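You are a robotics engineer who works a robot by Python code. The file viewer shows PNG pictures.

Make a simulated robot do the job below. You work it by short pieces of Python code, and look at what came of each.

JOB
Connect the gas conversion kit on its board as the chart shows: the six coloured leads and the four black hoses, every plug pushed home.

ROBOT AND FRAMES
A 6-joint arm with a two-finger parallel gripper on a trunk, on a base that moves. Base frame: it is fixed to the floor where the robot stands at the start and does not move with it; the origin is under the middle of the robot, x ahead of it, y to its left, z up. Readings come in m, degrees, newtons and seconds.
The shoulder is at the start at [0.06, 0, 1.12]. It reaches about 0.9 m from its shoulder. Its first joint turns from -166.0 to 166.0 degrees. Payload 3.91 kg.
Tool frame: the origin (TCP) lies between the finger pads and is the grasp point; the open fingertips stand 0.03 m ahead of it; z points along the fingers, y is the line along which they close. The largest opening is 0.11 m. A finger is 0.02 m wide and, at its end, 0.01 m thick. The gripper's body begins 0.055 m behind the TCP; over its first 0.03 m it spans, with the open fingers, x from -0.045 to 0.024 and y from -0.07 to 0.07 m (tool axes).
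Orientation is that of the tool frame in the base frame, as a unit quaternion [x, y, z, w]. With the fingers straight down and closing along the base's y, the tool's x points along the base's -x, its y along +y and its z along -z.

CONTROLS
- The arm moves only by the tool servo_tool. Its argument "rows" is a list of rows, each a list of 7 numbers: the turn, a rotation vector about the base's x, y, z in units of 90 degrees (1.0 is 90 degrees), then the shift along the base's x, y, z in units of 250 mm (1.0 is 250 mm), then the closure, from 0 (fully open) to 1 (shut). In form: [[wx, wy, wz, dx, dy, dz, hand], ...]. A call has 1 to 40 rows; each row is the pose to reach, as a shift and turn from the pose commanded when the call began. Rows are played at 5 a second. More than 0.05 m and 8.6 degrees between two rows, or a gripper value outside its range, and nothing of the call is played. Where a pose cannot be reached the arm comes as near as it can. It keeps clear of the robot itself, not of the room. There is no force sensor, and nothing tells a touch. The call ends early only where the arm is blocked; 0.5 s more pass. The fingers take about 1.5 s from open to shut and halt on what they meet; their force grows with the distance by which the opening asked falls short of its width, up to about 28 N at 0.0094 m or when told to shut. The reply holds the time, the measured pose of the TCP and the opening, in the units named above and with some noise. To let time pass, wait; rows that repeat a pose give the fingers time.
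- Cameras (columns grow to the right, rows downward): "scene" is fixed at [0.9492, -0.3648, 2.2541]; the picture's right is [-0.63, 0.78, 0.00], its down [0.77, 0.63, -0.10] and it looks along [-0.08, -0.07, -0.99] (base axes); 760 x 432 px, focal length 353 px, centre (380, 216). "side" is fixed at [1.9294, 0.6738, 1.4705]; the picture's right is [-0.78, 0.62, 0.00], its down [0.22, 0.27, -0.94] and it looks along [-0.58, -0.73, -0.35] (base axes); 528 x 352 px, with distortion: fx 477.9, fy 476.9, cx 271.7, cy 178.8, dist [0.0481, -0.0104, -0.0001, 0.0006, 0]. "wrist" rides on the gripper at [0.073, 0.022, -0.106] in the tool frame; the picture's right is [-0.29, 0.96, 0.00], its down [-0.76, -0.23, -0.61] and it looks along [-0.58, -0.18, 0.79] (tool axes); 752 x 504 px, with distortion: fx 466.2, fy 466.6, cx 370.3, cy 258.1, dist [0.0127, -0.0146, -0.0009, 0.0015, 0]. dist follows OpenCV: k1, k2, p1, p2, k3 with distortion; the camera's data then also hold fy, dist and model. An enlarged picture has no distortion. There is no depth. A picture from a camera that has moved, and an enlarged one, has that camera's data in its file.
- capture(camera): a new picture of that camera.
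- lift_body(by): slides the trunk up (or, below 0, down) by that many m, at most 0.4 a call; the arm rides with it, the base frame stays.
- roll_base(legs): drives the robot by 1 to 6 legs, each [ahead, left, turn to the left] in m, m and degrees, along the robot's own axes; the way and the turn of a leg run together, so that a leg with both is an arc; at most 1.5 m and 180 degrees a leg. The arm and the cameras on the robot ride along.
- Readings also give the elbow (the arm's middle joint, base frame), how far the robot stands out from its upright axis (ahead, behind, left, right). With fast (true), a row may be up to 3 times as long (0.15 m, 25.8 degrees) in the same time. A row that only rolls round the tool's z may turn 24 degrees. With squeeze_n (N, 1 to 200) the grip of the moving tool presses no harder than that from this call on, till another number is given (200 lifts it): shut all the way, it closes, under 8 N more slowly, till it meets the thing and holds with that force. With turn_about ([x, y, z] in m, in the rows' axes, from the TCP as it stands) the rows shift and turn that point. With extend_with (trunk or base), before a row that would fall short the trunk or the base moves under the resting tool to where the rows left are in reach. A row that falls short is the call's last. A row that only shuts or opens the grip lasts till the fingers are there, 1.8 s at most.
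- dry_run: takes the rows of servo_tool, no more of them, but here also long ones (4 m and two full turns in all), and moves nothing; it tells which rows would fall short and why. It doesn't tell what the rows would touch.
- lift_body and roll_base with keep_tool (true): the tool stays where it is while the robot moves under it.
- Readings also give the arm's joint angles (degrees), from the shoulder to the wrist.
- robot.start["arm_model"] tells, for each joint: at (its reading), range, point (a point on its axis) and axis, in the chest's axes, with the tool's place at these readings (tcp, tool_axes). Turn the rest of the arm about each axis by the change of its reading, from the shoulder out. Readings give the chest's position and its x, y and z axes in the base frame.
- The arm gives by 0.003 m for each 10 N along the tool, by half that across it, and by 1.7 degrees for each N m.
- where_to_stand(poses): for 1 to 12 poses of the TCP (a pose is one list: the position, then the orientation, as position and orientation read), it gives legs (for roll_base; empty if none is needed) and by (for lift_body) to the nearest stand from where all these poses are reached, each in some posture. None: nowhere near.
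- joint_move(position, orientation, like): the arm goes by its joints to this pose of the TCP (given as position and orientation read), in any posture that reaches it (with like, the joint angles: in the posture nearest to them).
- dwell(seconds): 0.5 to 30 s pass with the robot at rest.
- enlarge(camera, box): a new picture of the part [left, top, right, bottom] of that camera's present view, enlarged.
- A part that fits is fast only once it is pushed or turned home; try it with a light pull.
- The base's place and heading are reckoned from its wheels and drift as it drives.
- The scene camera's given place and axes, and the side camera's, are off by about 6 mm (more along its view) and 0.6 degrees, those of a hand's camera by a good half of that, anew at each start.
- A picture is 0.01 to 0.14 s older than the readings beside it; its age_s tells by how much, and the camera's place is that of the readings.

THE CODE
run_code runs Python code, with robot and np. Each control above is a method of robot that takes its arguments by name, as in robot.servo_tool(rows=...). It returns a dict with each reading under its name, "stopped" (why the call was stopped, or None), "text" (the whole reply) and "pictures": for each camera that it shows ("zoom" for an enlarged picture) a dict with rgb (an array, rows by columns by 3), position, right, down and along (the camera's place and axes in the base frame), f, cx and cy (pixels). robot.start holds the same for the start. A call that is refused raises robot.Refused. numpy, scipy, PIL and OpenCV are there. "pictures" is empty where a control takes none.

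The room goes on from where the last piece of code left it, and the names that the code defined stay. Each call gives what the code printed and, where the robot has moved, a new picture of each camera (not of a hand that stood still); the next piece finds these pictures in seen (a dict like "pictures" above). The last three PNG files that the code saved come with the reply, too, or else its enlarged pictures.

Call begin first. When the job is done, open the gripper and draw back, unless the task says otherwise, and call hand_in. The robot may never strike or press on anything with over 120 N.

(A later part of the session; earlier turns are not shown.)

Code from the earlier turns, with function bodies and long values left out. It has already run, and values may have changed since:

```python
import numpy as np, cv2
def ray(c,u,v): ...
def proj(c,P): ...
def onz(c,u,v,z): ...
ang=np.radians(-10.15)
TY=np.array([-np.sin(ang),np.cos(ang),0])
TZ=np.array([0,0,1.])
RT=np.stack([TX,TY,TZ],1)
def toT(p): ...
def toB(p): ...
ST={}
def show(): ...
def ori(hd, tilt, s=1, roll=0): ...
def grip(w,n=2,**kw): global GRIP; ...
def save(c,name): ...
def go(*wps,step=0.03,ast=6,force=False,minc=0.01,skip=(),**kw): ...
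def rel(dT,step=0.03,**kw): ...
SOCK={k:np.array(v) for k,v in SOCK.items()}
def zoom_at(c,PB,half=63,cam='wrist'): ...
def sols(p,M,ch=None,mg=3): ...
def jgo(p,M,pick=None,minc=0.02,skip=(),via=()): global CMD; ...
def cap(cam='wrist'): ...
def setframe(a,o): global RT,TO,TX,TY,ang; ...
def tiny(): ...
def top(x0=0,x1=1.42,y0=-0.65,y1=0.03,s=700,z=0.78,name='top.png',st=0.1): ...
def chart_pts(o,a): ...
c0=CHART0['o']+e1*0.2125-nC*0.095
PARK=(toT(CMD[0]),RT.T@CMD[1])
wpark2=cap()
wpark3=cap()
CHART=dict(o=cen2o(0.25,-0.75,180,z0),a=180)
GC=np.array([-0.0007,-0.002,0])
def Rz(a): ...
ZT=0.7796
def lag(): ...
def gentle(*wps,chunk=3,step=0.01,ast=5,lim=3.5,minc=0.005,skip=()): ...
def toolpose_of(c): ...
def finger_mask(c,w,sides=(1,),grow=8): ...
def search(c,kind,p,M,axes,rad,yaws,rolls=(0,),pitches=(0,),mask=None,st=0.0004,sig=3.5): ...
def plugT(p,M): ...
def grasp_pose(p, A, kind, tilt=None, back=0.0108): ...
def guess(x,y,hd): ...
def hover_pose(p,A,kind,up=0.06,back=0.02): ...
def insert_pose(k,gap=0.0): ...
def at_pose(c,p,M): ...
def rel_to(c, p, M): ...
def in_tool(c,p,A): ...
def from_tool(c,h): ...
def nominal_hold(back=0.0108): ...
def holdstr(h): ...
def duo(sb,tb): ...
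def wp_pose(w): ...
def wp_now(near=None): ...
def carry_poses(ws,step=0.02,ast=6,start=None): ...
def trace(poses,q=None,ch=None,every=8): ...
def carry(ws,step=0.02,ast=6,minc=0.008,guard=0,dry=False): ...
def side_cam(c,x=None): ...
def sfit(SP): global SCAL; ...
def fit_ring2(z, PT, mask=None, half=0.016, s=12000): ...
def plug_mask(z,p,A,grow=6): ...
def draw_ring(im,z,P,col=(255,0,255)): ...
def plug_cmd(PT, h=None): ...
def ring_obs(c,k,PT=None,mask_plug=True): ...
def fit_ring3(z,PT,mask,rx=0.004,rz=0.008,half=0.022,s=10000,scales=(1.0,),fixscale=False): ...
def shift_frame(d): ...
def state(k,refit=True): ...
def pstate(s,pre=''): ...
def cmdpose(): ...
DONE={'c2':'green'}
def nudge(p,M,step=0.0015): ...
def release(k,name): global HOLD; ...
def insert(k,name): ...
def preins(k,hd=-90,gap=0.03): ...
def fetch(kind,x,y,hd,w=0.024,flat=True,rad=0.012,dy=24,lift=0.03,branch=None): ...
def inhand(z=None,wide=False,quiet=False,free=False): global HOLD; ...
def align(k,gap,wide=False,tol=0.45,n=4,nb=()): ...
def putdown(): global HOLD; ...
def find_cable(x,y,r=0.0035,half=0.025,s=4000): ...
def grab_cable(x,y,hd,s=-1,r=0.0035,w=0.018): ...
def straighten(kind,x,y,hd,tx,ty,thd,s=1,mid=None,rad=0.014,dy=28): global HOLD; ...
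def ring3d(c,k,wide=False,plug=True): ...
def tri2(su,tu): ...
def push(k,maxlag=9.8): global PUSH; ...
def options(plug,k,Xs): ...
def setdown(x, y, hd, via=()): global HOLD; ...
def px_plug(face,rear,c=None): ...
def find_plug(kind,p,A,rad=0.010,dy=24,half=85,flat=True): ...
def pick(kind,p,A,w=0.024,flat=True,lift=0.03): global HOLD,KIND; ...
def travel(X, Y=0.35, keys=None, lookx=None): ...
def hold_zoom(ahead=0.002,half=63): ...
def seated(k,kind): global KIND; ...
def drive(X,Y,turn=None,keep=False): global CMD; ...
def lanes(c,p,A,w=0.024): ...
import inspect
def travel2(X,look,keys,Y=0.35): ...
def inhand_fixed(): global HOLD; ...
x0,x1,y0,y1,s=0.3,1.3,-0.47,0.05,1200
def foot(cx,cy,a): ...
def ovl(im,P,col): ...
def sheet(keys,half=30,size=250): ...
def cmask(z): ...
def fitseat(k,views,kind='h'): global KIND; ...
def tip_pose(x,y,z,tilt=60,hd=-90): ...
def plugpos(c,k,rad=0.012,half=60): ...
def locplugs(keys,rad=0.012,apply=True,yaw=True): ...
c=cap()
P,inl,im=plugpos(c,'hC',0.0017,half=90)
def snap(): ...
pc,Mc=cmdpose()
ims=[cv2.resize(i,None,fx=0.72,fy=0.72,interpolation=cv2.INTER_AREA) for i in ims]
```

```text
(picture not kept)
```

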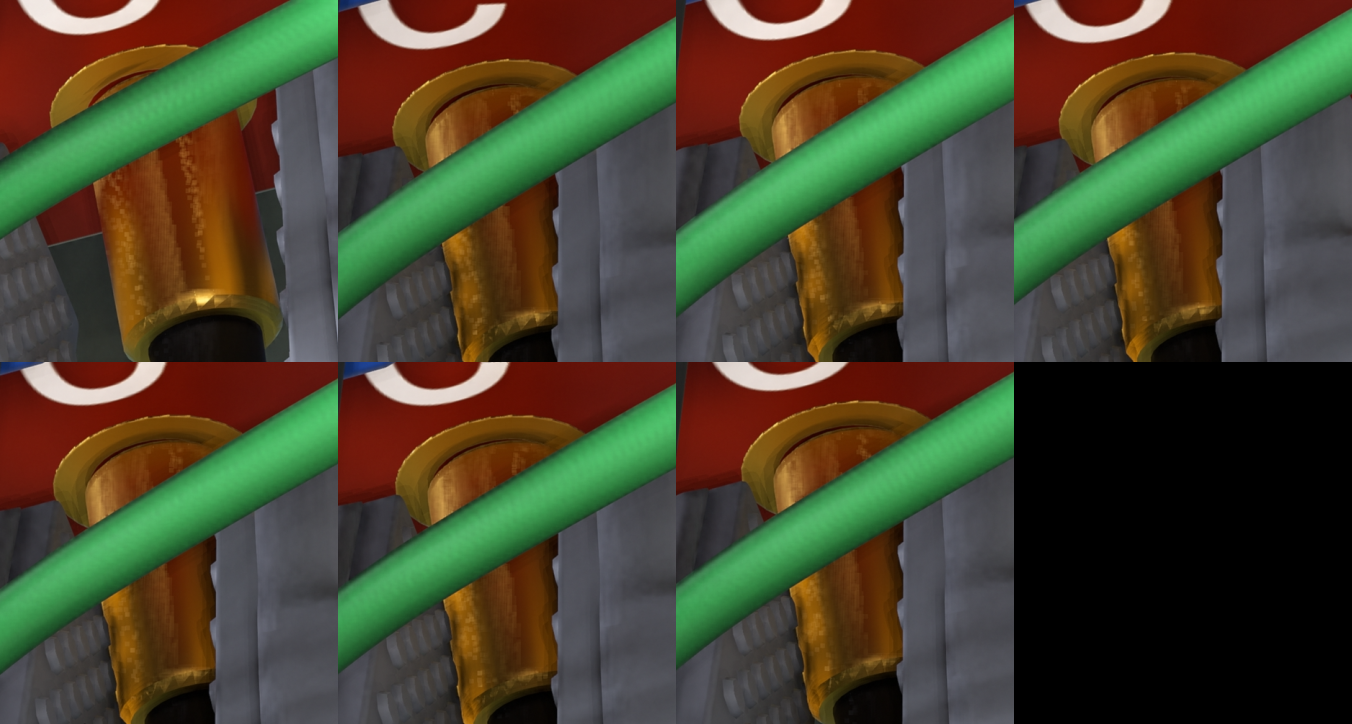

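```python
tiny()
ims=[]
for d,u in ((3,1.2),(7,1.8),(0,0.8),(-2.2,0.5),(5,0.8),(0,0.5)):
    nudge(pc-TY*d*1e-3+TZ*u*1e-3,Mc,0.002);print(d,u,lag());ims.append(snap())
ims=[cv2.resize(i[20:260,40:400],None,fx=1.25,fy=1.25,interpolation=cv2.INTER_CUBIC) for i in ims]
save(np.vstack([np.hstack(ims[:3]),np.hstack(ims[3:])]),'a.png')
```

```text
3 1.2 (array([ 1.6811,  2.7046, -1.7062]), np.float64(0.6831764501315266))
7 1.8 (array([ 1.6026,  6.587 , -2.0062]), np.float64(0.9876430231929095))
0 0.8 (array([ 1.6811, -0.2954, -1.1062]), np.float64(0.43166979049947213))
-2.2 0.5 (array([ 1.5635, -2.4169, -1.0062]), np.float64(0.509196808886609))
5 0.8 (array([ 1.583 ,  4.685 , -1.0062]), np.float64(0.7674886345902482))
0 0.5 (array([ 1.583 , -0.315 , -0.9062]), np.float64(0.509196808886609))
at 1682 s; pictures: scene, wrist, side, t.png, a.png
```

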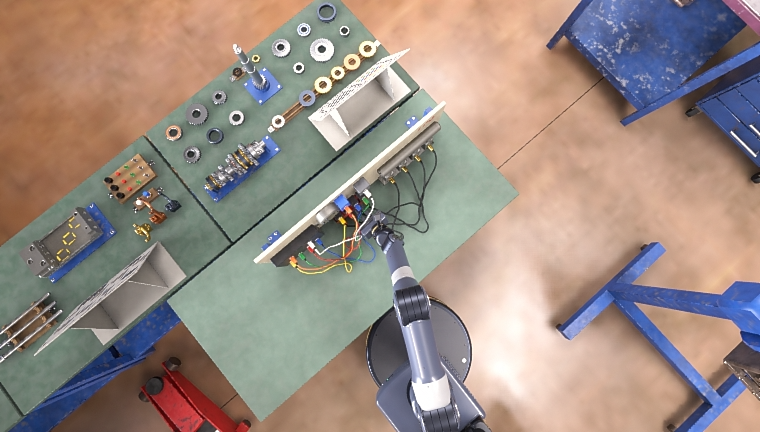

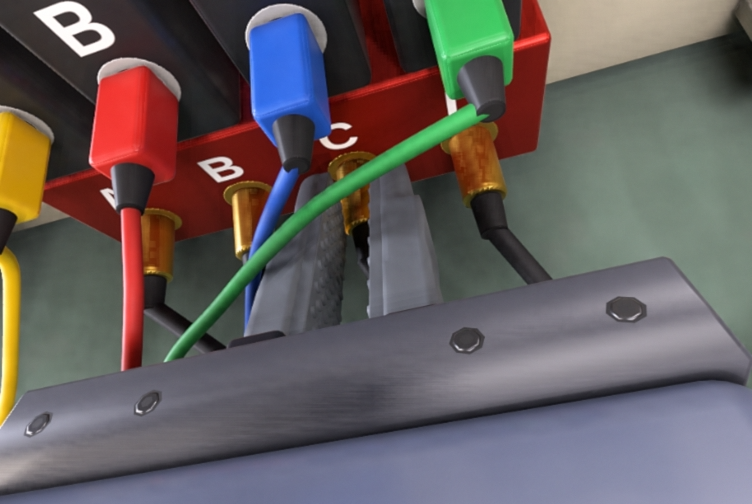

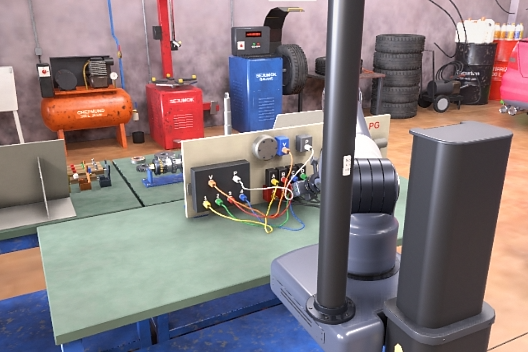

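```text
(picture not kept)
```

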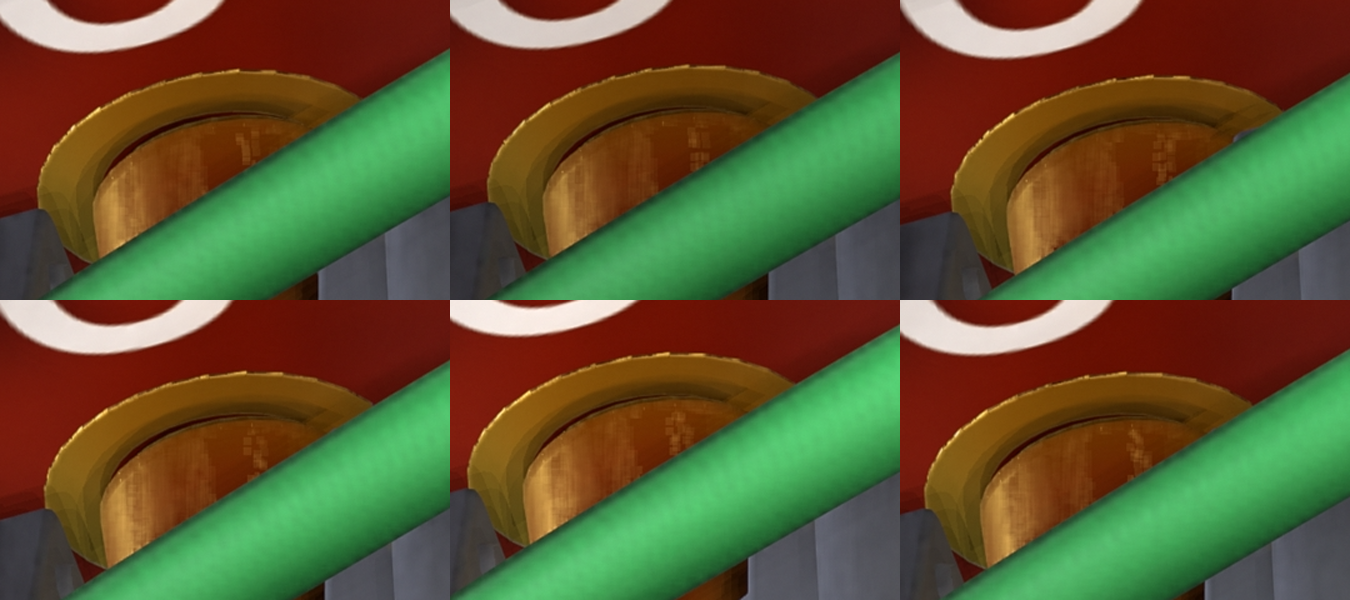

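```python
tiny()
grip(0.022)
print(gentle(tip_pose(0.5538,-0.368,0.827,60),tip_pose(0.554,-0.352,0.83,60),tip_pose(0.528,-0.325,0.831,60),tip_pose(0.505,-0.27,0.838,60),chunk=2,step=0.008,minc=0.002,lim=4))
go(tip_pose(0.50,-0.21,0.90,60),tip_pose(0.52,-0.17,1.03,45),step=0.02)
jgo(toB([0.95,-0.08,1.1]),ori(-90,15,-1),pick=lambda q:q[4]>0,minc=0.03)
im=top(x0,x1,y0,y1,s,name=None)
im=ovl(im,foot(c0[0],c0[1]+0.025,7),(0,255,255))
save(im,'b.png')
```

```text
2.9249871139221892
at 1701 s; pictures: scene, wrist, side, t.png, b.png
```

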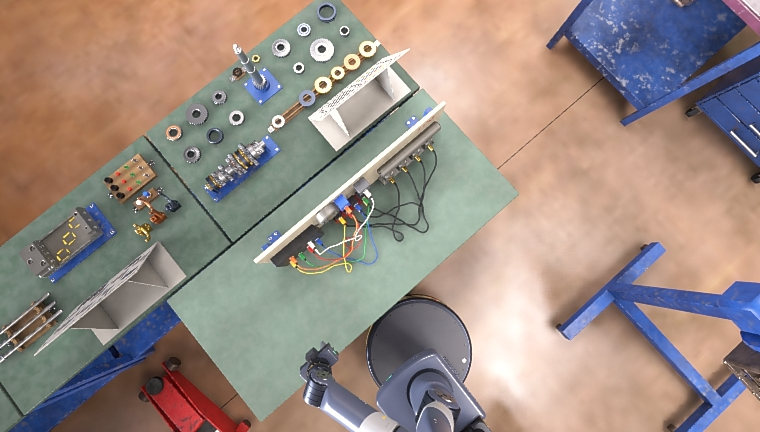

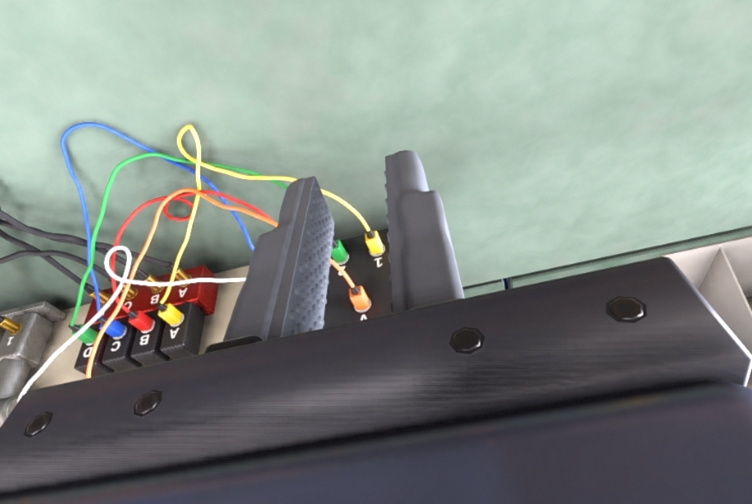

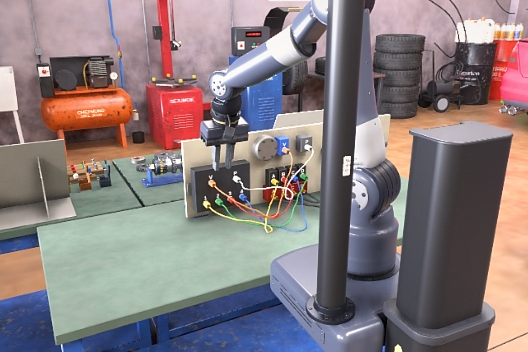

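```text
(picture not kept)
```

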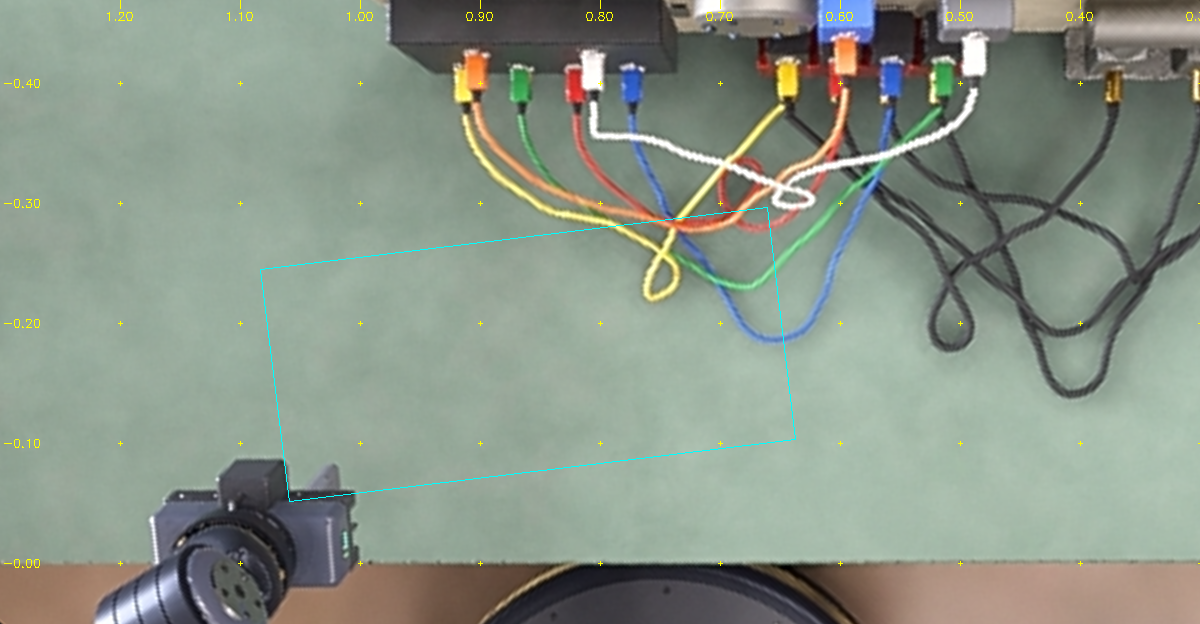

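```python
tiny()
grip(0.06,squeeze_n=200)
for s_ in (1,-1):
    for hd in (0,180):
        M=ori(hd,0,s_);print(s_,hd,[q.round(0) for q in sols(toB([0.648,-0.18,0.87]),M) if q[4]>0])
grab_cable(0.648,-0.18,0,s=1,r=0.002,w=0.016)
show()
```

```text
1 0 [array([15., 57., 80.,  0., 43., 73.])]
1 180 [array([  15.,   57.,   80.,    0.,   43., -107.])]
-1 0 [array([  15.,   57.,   80.,    0.,   43., -107.])]
-1 180 [array([15., 57., 80.,  0., 43., 73.])]
cable [ 0.6476 -0.1786] dir 2
at [-1.1219 -0.9118  0.7   ]
width 0.0029
T [ 0.6495 -0.1827  0.8103] z [-0.0002  0.002  -1.    ] x [ 0.9994  0.0345 -0.0002] w 0.0029 q [14.4, 64.9, 0.0, 77.9, 0.0, 37.2, 71.3] trunk [-0.56, 0.03]
at 1712 s; pictures: scene, wrist, side, t.png, c.png
```

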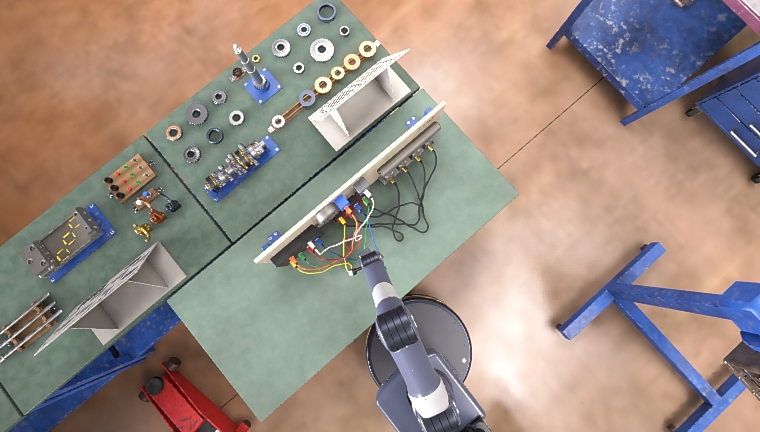

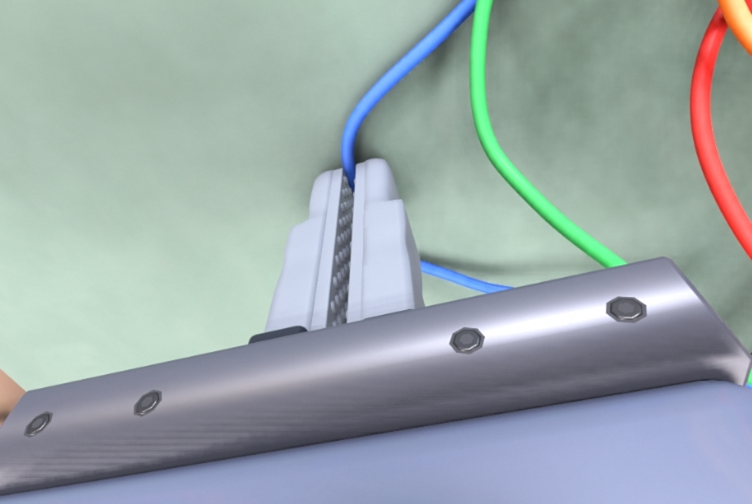

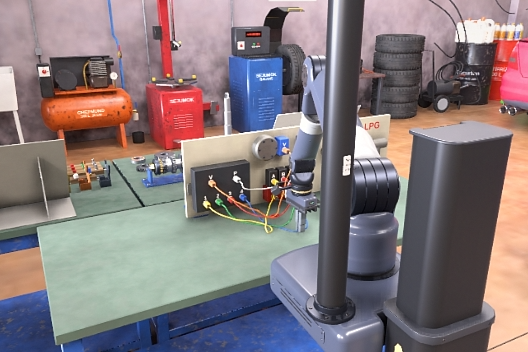

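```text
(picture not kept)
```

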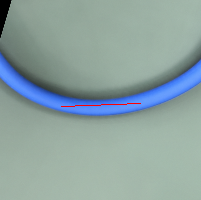

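```python
tiny()
def vt(x,y,dz,hd,s=1,tilt=0):
    M=ori(hd,tilt,s);return toB([x,y,ZT+dz+0.01*np.sin(np.radians(tilt))])-M@(GC+[0,0,0.03]),M
print(gentle(vt(0.645,-0.185,0.008,0),vt(0.615,-0.215,0.008,-15),vt(0.592,-0.235,0.008,-28),vt(0.592,-0.235,0.001,-28),chunk=3,step=0.008,minc=-0.003))
grip(0.016);rel([0,0.005,0.03],minc=-0.004,step=0.01);rel([0,0.08,0.12],minc=0.0)
go((toB([0.8,-0.06,1.1]),ori(-10,0,1)))
im=top(x0,x1,y0,y1,s,name=None)
im=ovl(im,foot(0.861,-0.183,14),(0,255,255))
save(im,'b.png')
save(duo([190,130,350,250],[280,175,430,290]),'a.png')
```

```text
2.2445153682206427
at 1723 s; pictures: scene, wrist, side, t.png, b.png, a.png
```

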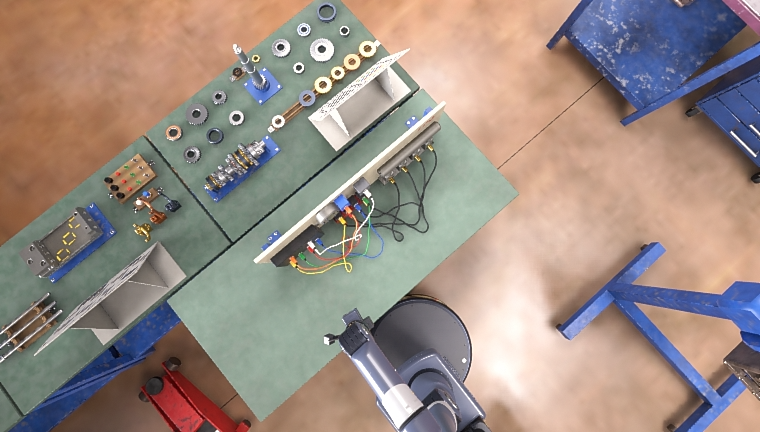

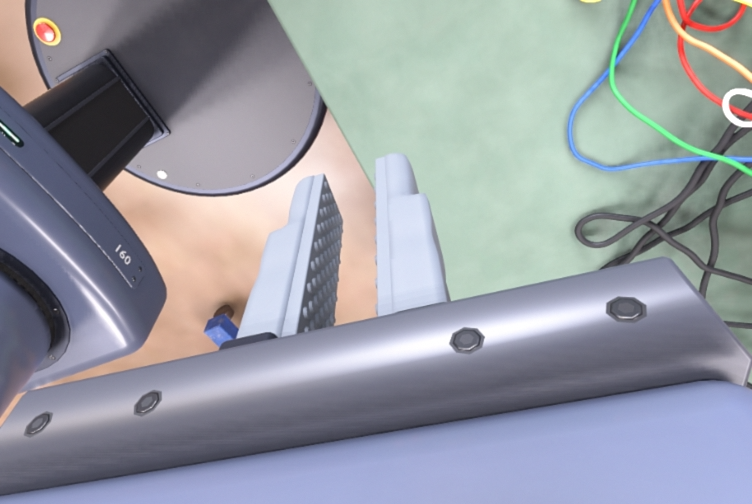

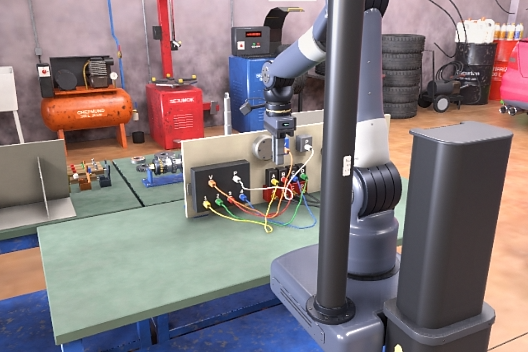

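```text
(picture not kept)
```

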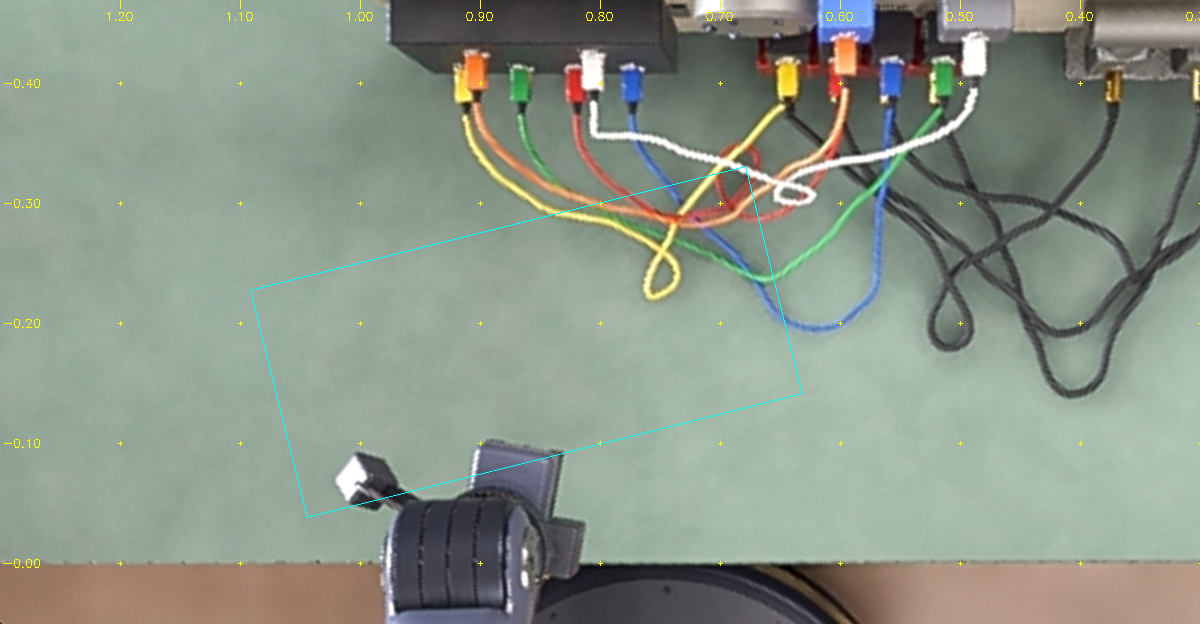

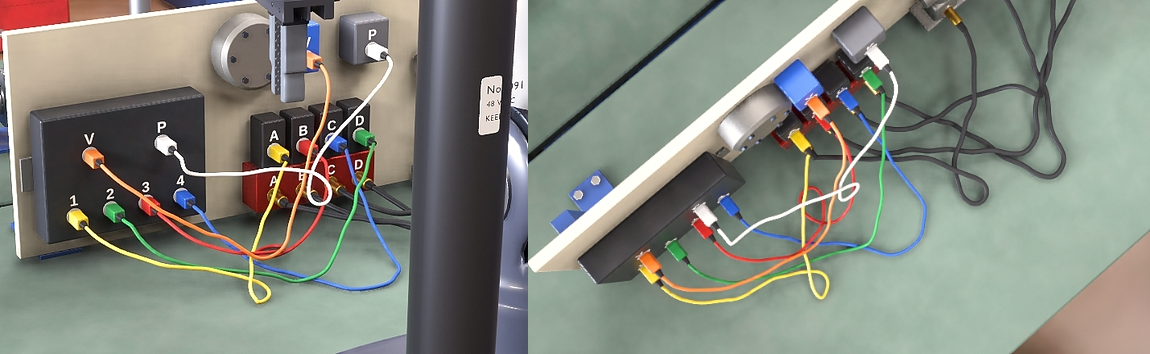

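```python
tiny()
print(DONE)
grip(0.11)
jgo(toB([0.815,-0.21,1.07]),ori(-90,22,-1),pick=lambda q:q[4]>0,minc=0.02)
a=sheet(['c1','c2','c3','c4'],half=45,size=330)
b=sheet(['cV','cP'],half=50,size=330)
go((toB([0.54,-0.24,1.15]),ori(-90,22,-1)))
b=np.hstack([b,sheet(['V','P'],half=55,size=330)])
save(np.vstack([a,b]),'a.png')
```

```text
{'c2': 'green', 'c4': 'blue', 'm2': 'hose D', 'hD': 'hose D', 'hC': 'hose C', 'm4': 'hose C', 'hB': 'hose B', 'm3': 'hose B', 'm1': 'hose A', 'hA': 'hose A', 'eC': 'blue', 'eD': 'green', 'c1': 'yellow', 'eA': 'yellow', 'c3': 'red', 'eB': 'red', 'V': 'orange', 'cV': 'orange', 'P': 'white', 'cP': 'white'}
at 1732 s; pictures: scene, wrist, side, t.png, a.png
```

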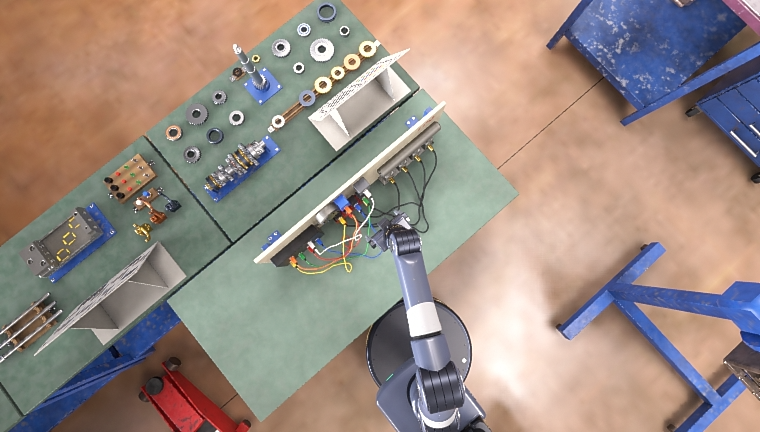

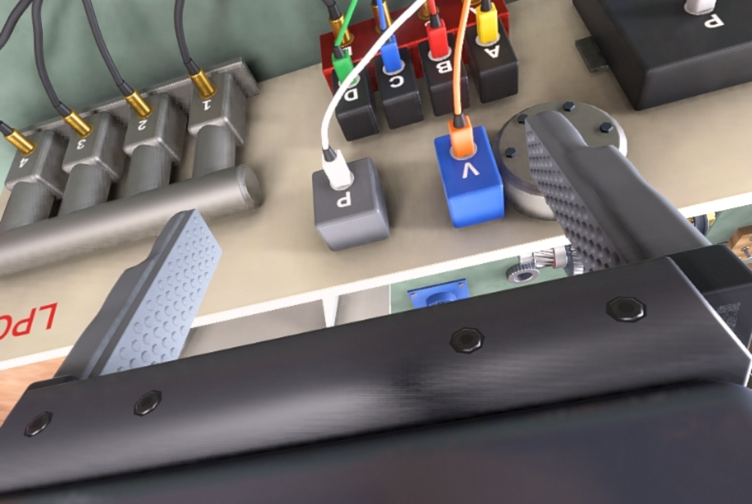

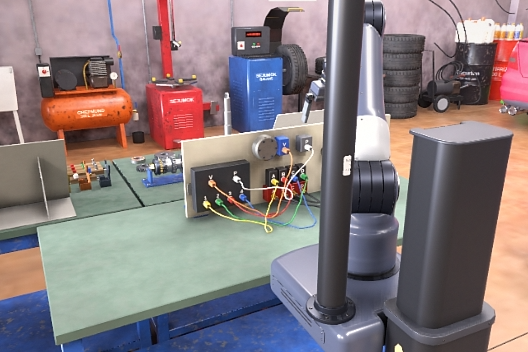

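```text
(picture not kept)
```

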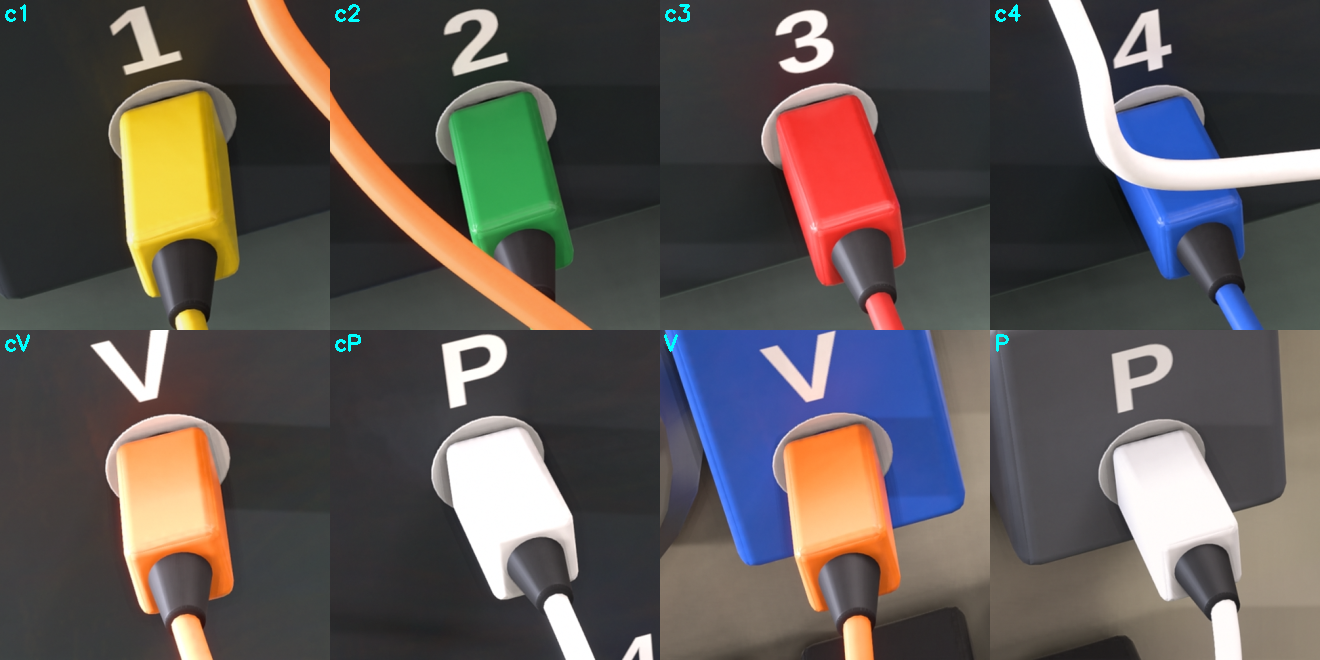

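```python
tiny()
grip(0.03)
go((toB([0.70,-0.12,1.22]),ori(-90,15,-1)),(toB([0.795,-0.06,1.28]),ori(-90,10,-1)))
show();print(ST.keys())
print({k:v for k,v in ST.items() if 'stand' in k or 'out' in k})
drive(0.4,0.41)
drive(-0.1,0.41)
drive(-0.43,0.40)
```

```text
T [ 0.7975 -0.0601  1.2792] z [ 0.0006 -0.1782 -0.984 ] x [-0.0004  0.984  -0.1782] w 0.03 q [-3.1, 1.5, 0.0, 84.1, -0.1, 84.2, 0.8] trunk [-0.56, 0.03]
dict_keys(['clock', 'position', 'orientation', 'width', 'joint angles', 'elbow', 'trunk travel left (down, up)', 'robot x, y, heading', 'stands out', 'chest position', 'chest axes', 'stopped', 'text', "joints allow a turn about the tool's z of", 'stopped in row 14'])
{'stands out': [0.447, 0.296, 0.296, 0.296], "joints allow a turn about the tool's z of": [170.0, -170.0]}
robot at T [0.4065 0.4091] -91.9
robot at T [-0.1052  0.4055] -91.5
robot at T [-0.4331  0.4011] -91.7
at 1745 s; pictures: scene, wrist, side, t.png
```

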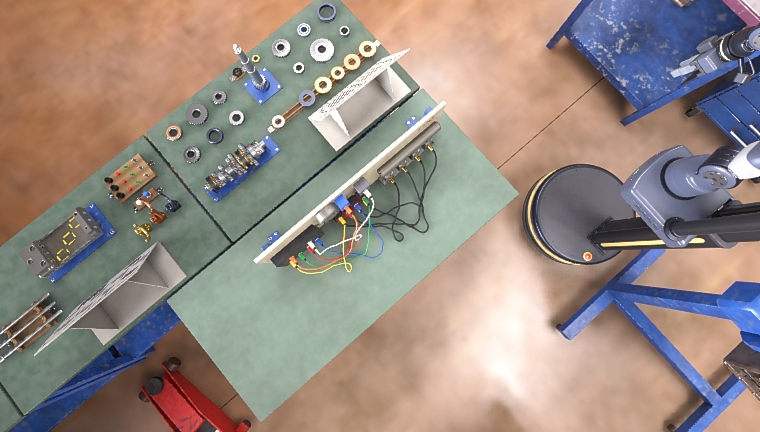

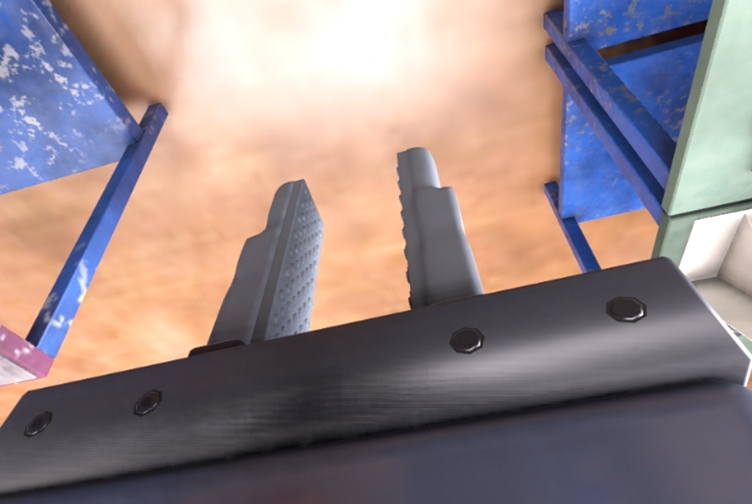

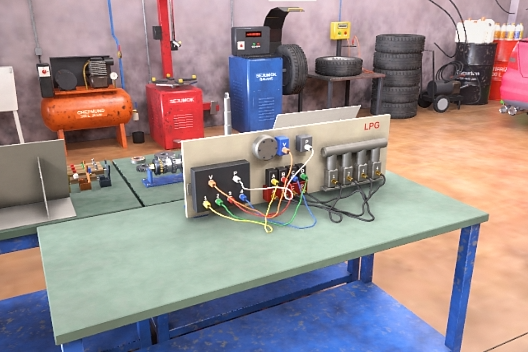

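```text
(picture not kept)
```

```python
tiny()
drive(-0.44,0.15)
drive(-0.44,-0.15,turn=46)
drive(-0.44,-0.45,turn=46)
drive(-0.44,-0.72)
show()
p,M=toB(PARK[0]),RT@PARK[1]
jgo(toB([0.03,-0.80,1.30]),ori(0,25,-1),pick=lambda q:q[4]>0)
c=cap();im=c['rgb'].copy()
LM={'gear':(0.2217,-1.0438,0.785),'sb':(0.0936,-1.0452,0.785),'bb':(0.2253,-1.1647,0.785),'corner':(0.08,-0.443,1.048)}
def mark(c,im,P,col=(255,0,255)):
    for u in proj(c,toB(np.array(P))):
        if np.isfinite(u).all(): cv2.circle(im,(int(u[0]),int(u[1])),2,col,-1)
    return im
mark(c,im,list(LM.values()));mark(c,im,chart_pts(CHART['o'],CHART['a']),(0,255,255))
save(cv2.resize(im,None,fx=1.6,fy=1.6),'a.png')
```

```text
robot at T [-0.4378  0.1493] -91.7
robot at T [-0.4416 -0.1541] -45.1
robot at T [-0.4437 -0.4544] 0.4
robot at T [-0.4323 -0.7185] 0.6
T [-0.0204 -0.6976  1.2801] z [ 0.1755  0.0097 -0.9844] x [-0.9832 -0.049  -0.1758] w 0.03 q [-3.1, 1.5, 0.0, 84.1, -0.1, 84.2, 0.8] trunk [-0.56, 0.03]
at 1758 s; pictures: scene, wrist, side, t.png, a.png
```

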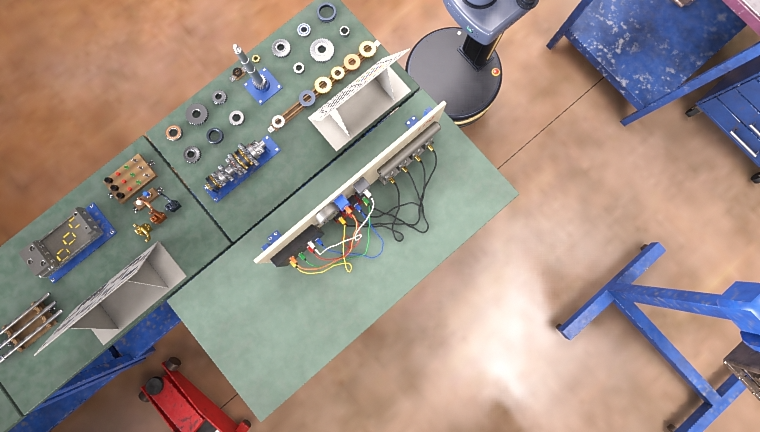

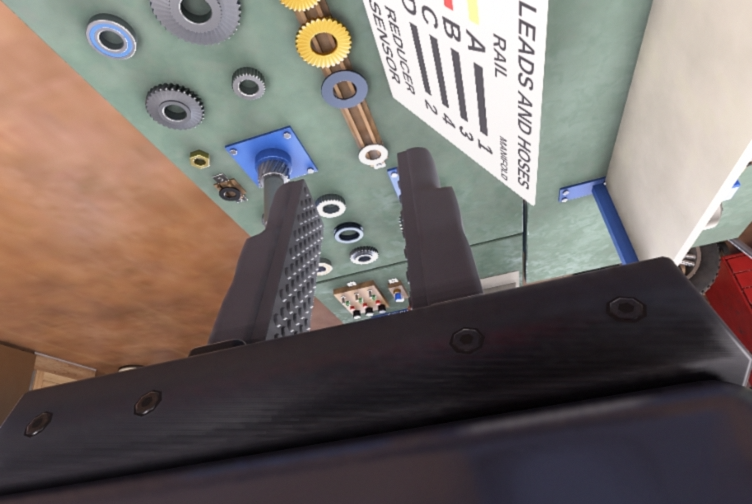

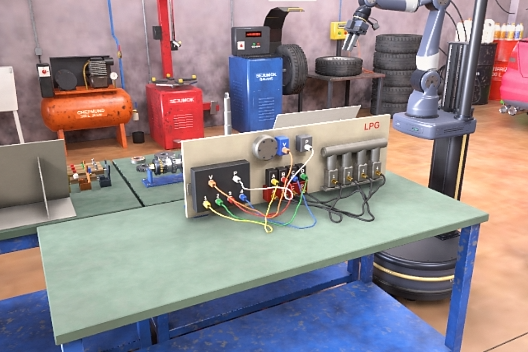

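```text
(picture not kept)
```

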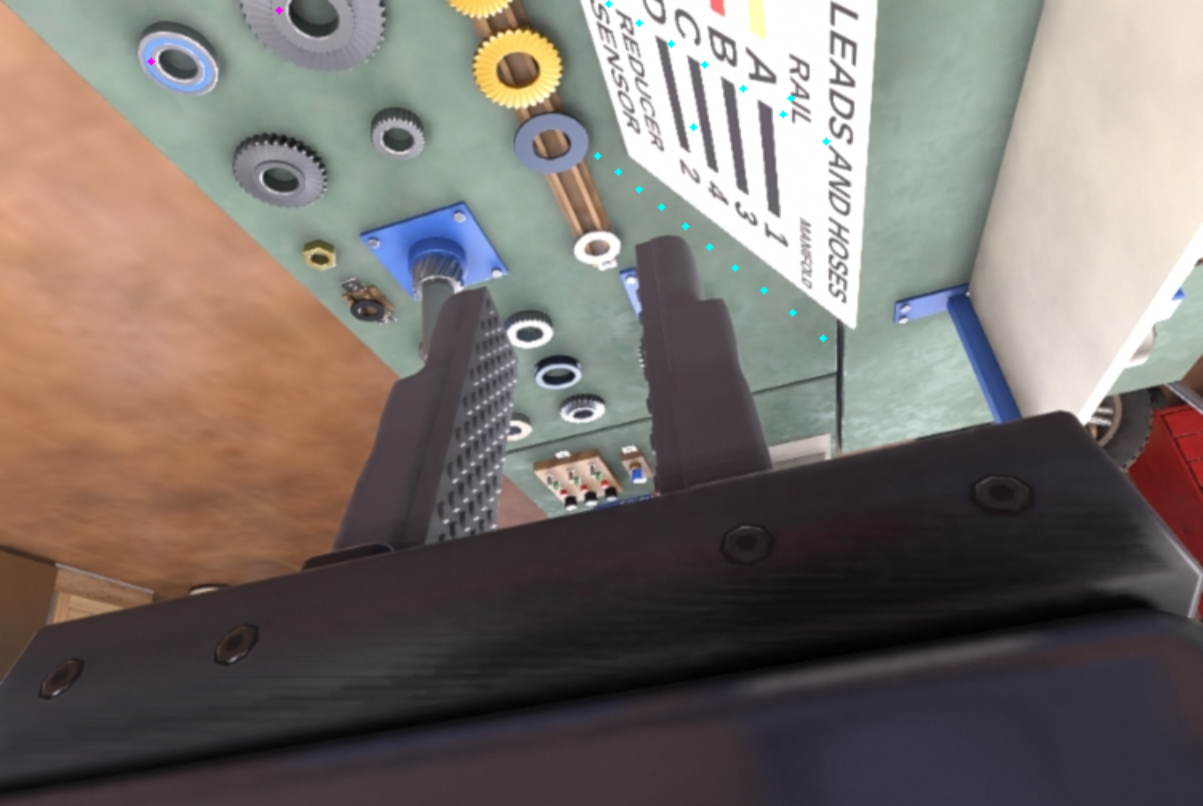

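```python
tiny()
go((toB([0.06,-0.86,1.34]),ori(0,0,-1)))
c=cap();im=c['rgb'].copy();cL=c
mark(c,im,list(LM.values()));mark(c,im,chart_pts(CHART['o'],CHART['a']),(0,255,255))
save(cv2.resize(im,None,fx=2,fy=2)[:700],'a.png')
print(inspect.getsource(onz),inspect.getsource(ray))
```

```text
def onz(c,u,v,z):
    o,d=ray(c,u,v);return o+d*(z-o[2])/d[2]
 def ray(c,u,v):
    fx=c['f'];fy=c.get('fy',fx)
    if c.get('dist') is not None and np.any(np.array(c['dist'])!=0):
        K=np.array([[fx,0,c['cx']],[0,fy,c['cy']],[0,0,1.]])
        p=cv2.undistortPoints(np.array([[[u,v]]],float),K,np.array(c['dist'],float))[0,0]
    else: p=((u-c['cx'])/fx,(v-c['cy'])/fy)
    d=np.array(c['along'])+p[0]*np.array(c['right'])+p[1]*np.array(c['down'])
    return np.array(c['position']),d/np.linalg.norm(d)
at 1760 s; pictures: scene, wrist, side, t.png, a.png
```

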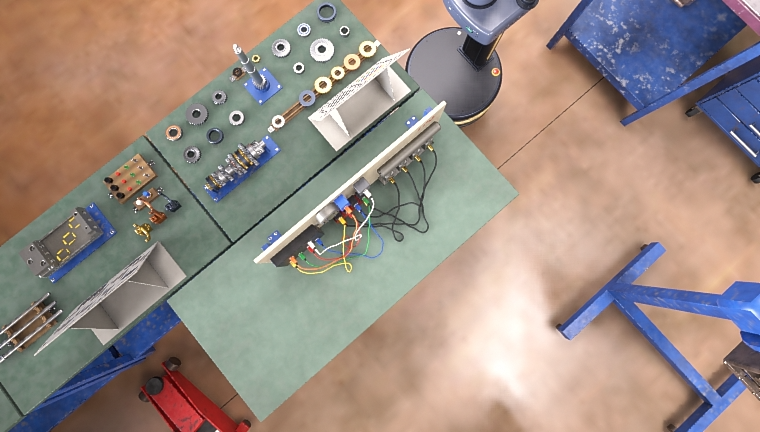

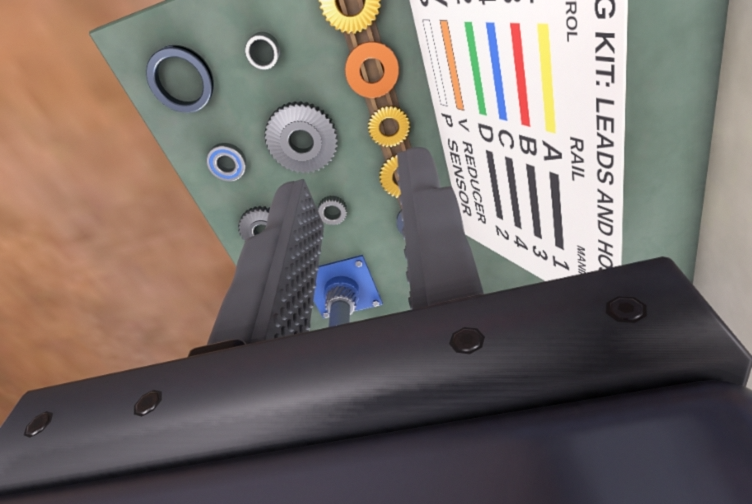

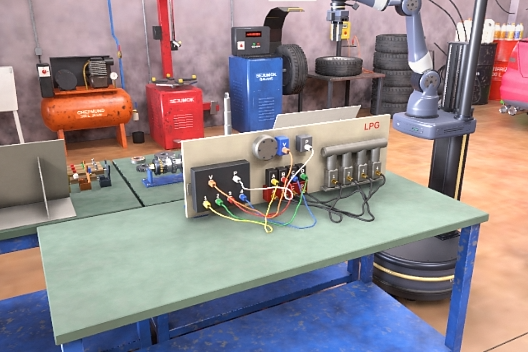

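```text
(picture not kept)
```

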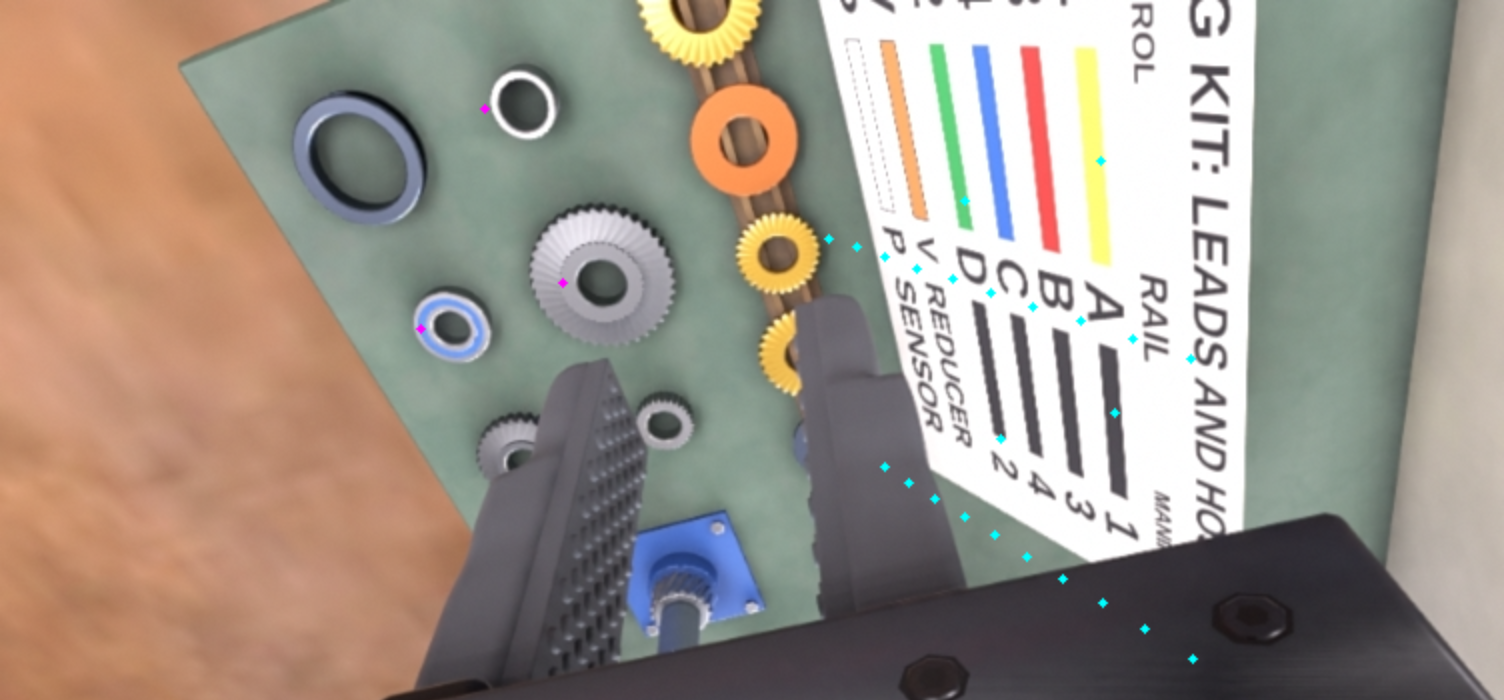

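```python
tiny()
def fitframe(PB,PT,yaw=True):
    PB=np.array(PB)[:,:2];PT=np.array(PT)[:,:2];a=ang
    if yaw:
        A=PT-PT.mean(0);B=PB-PB.mean(0);a=np.arctan2((A[:,0]*B[:,1]-A[:,1]*B[:,0]).sum(),(A*B).sum())
    Rr=np.array([[np.cos(a),-np.sin(a)],[np.sin(a),np.cos(a)]]);o=PB.mean(0)-Rr@PT.mean(0)
    print('dyaw %.2f'%np.degrees((a-ang+np.pi)%(2*np.pi)-np.pi),'res',((PT@Rr.T+o-PB)*1000).round(1).tolist());setframe(a,[o[0],o[1],0])
PBs=[onz(cL,u/2-0.25,v/2-0.25,0.785) for u,v in [(602,282),(524,103),(452,326)]]
print([(toT(p)-LM[k]).round(4) for p,k in zip(PBs,['gear','sb','bb'])], toT(onz(cL,90,32.5,ZT)))
fitframe(PBs,[LM[k] for k in ['gear','sb','bb']])
print('robot',toT(ST['chest position']))
drive(-0.365,-0.742)
p,M=toB(PARK[0]),RT@PARK[1]
print([q.round(0) for q in sols(p,M)])
jgo(p-M[:,2]*0.22,M,pick=lambda q:q[4]>0 and q[5]<0,minc=0.03)
c=cap();im=c['rgb'].copy()
mark(c,im,list(LM.values()));mark(c,im,chart_pts(CHART['o'],CHART['a']),(0,255,255))
save(cv2.resize(im,None,fx=1.6,fy=1.6),'a.png');show()
print(type(wpark3))
```

```text
[array([0.0076, 0.0279, 0.    ]), array([0.0039, 0.0258, 0.    ]), array([0.0048, 0.0244, 0.    ])] [ 0.0132 -1.2283  0.7796]
dyaw -0.13 res [[-2.4, -1.6], [1.7, 0.2], [0.7, 1.4]]
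robot [-0.4382 -0.7483  1.1203]
robot at T [-0.3612 -0.7463] 0.7
[array([ -15.,   45.,   79.,  -48.,   48., -140.]), array([-15.,  45.,  79., 132., -48.,  40.])]
T [ 0.1668 -0.5973  1.1986] z [ 0.4227 -0.4544 -0.7841] x [0.9062 0.2115 0.366 ] w 0.03 q [-31.1, 25.7, 0.0, 76.7, -39.5, 73.3, -144.8] trunk [-0.56, 0.03]
<class 'dict'>
at 1768 s; pictures: scene, wrist, side, t.png, a.png
```

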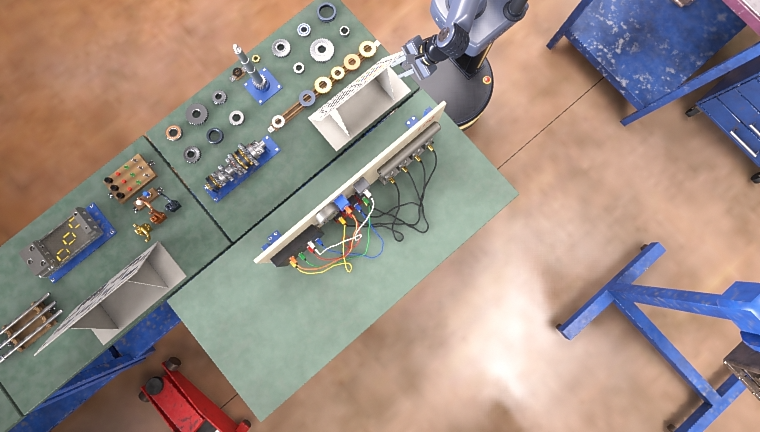

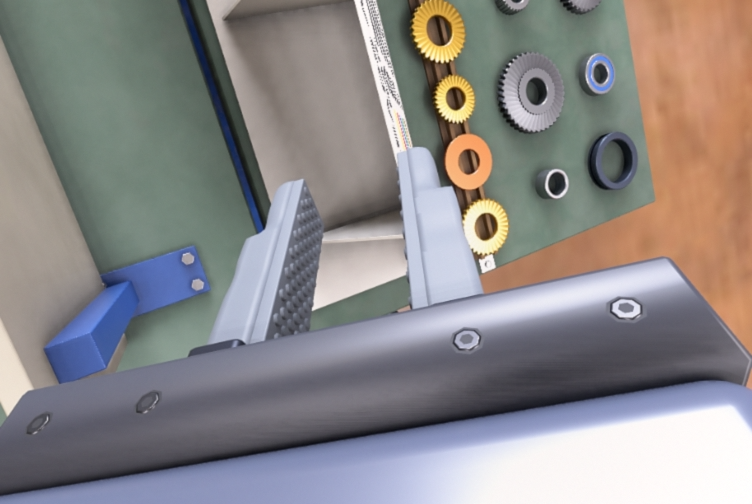

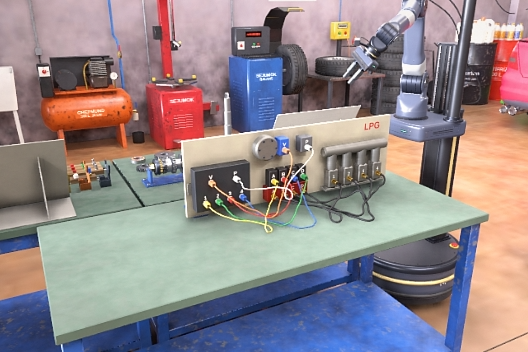

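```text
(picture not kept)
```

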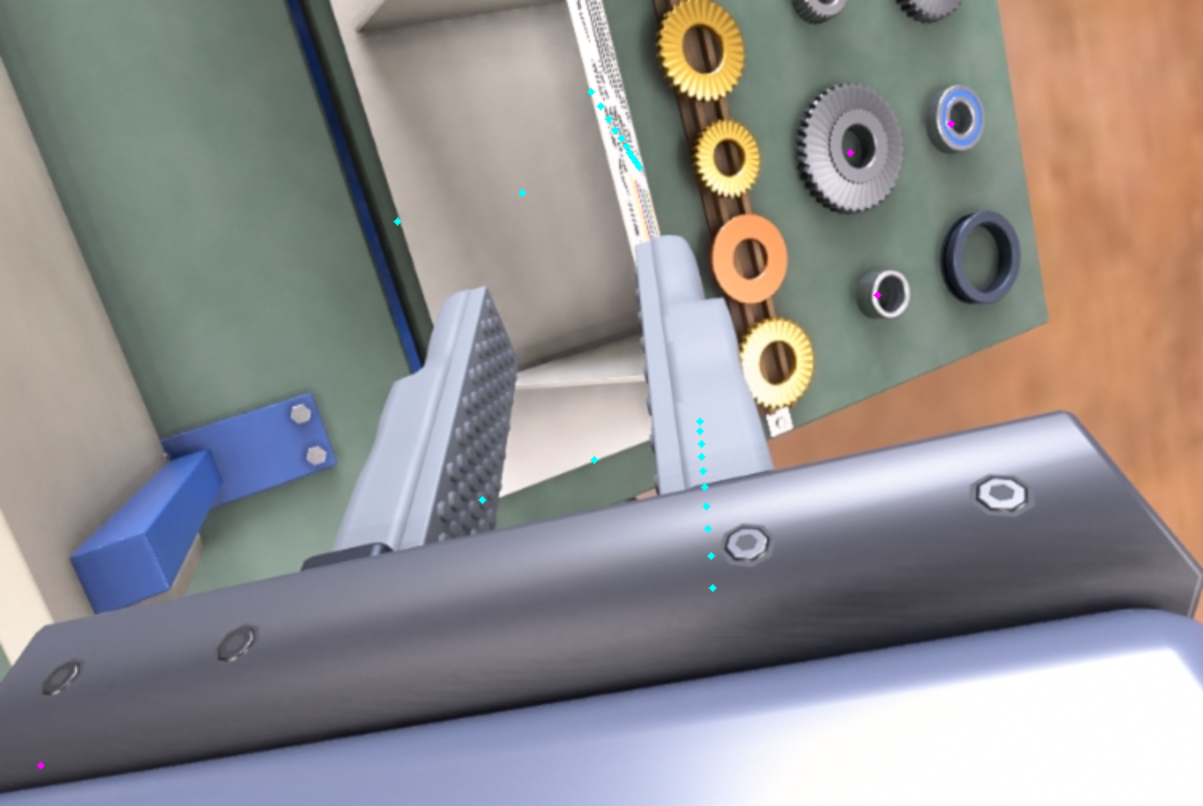

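```python
tiny()
go((p-M[:,2]*0.085,M),step=0.02,skip=('chart',))
c=cap();show()
a=wpark3['rgb'];b=c['rgb']
save(np.vstack([np.hstack([a,b]),np.hstack([np.dstack([cv2.cvtColor(a,cv2.COLOR_RGB2GRAY),cv2.cvtColor(b,cv2.COLOR_RGB2GRAY),cv2.cvtColor(b,cv2.COLOR_RGB2GRAY)]),wpark2['rgb']])]),'a.png')
```

```text
T [ 0.2243 -0.66    1.0918] z [ 0.421  -0.4549 -0.7847] x [0.907  0.2111 0.3643] w 0.03 q [-21.1, 36.2, 0.0, 80.7, -44.0, 56.3, -141.9] trunk [-0.56, 0.03]
at 1770 s; pictures: scene, wrist, side, t.png, a.png
```

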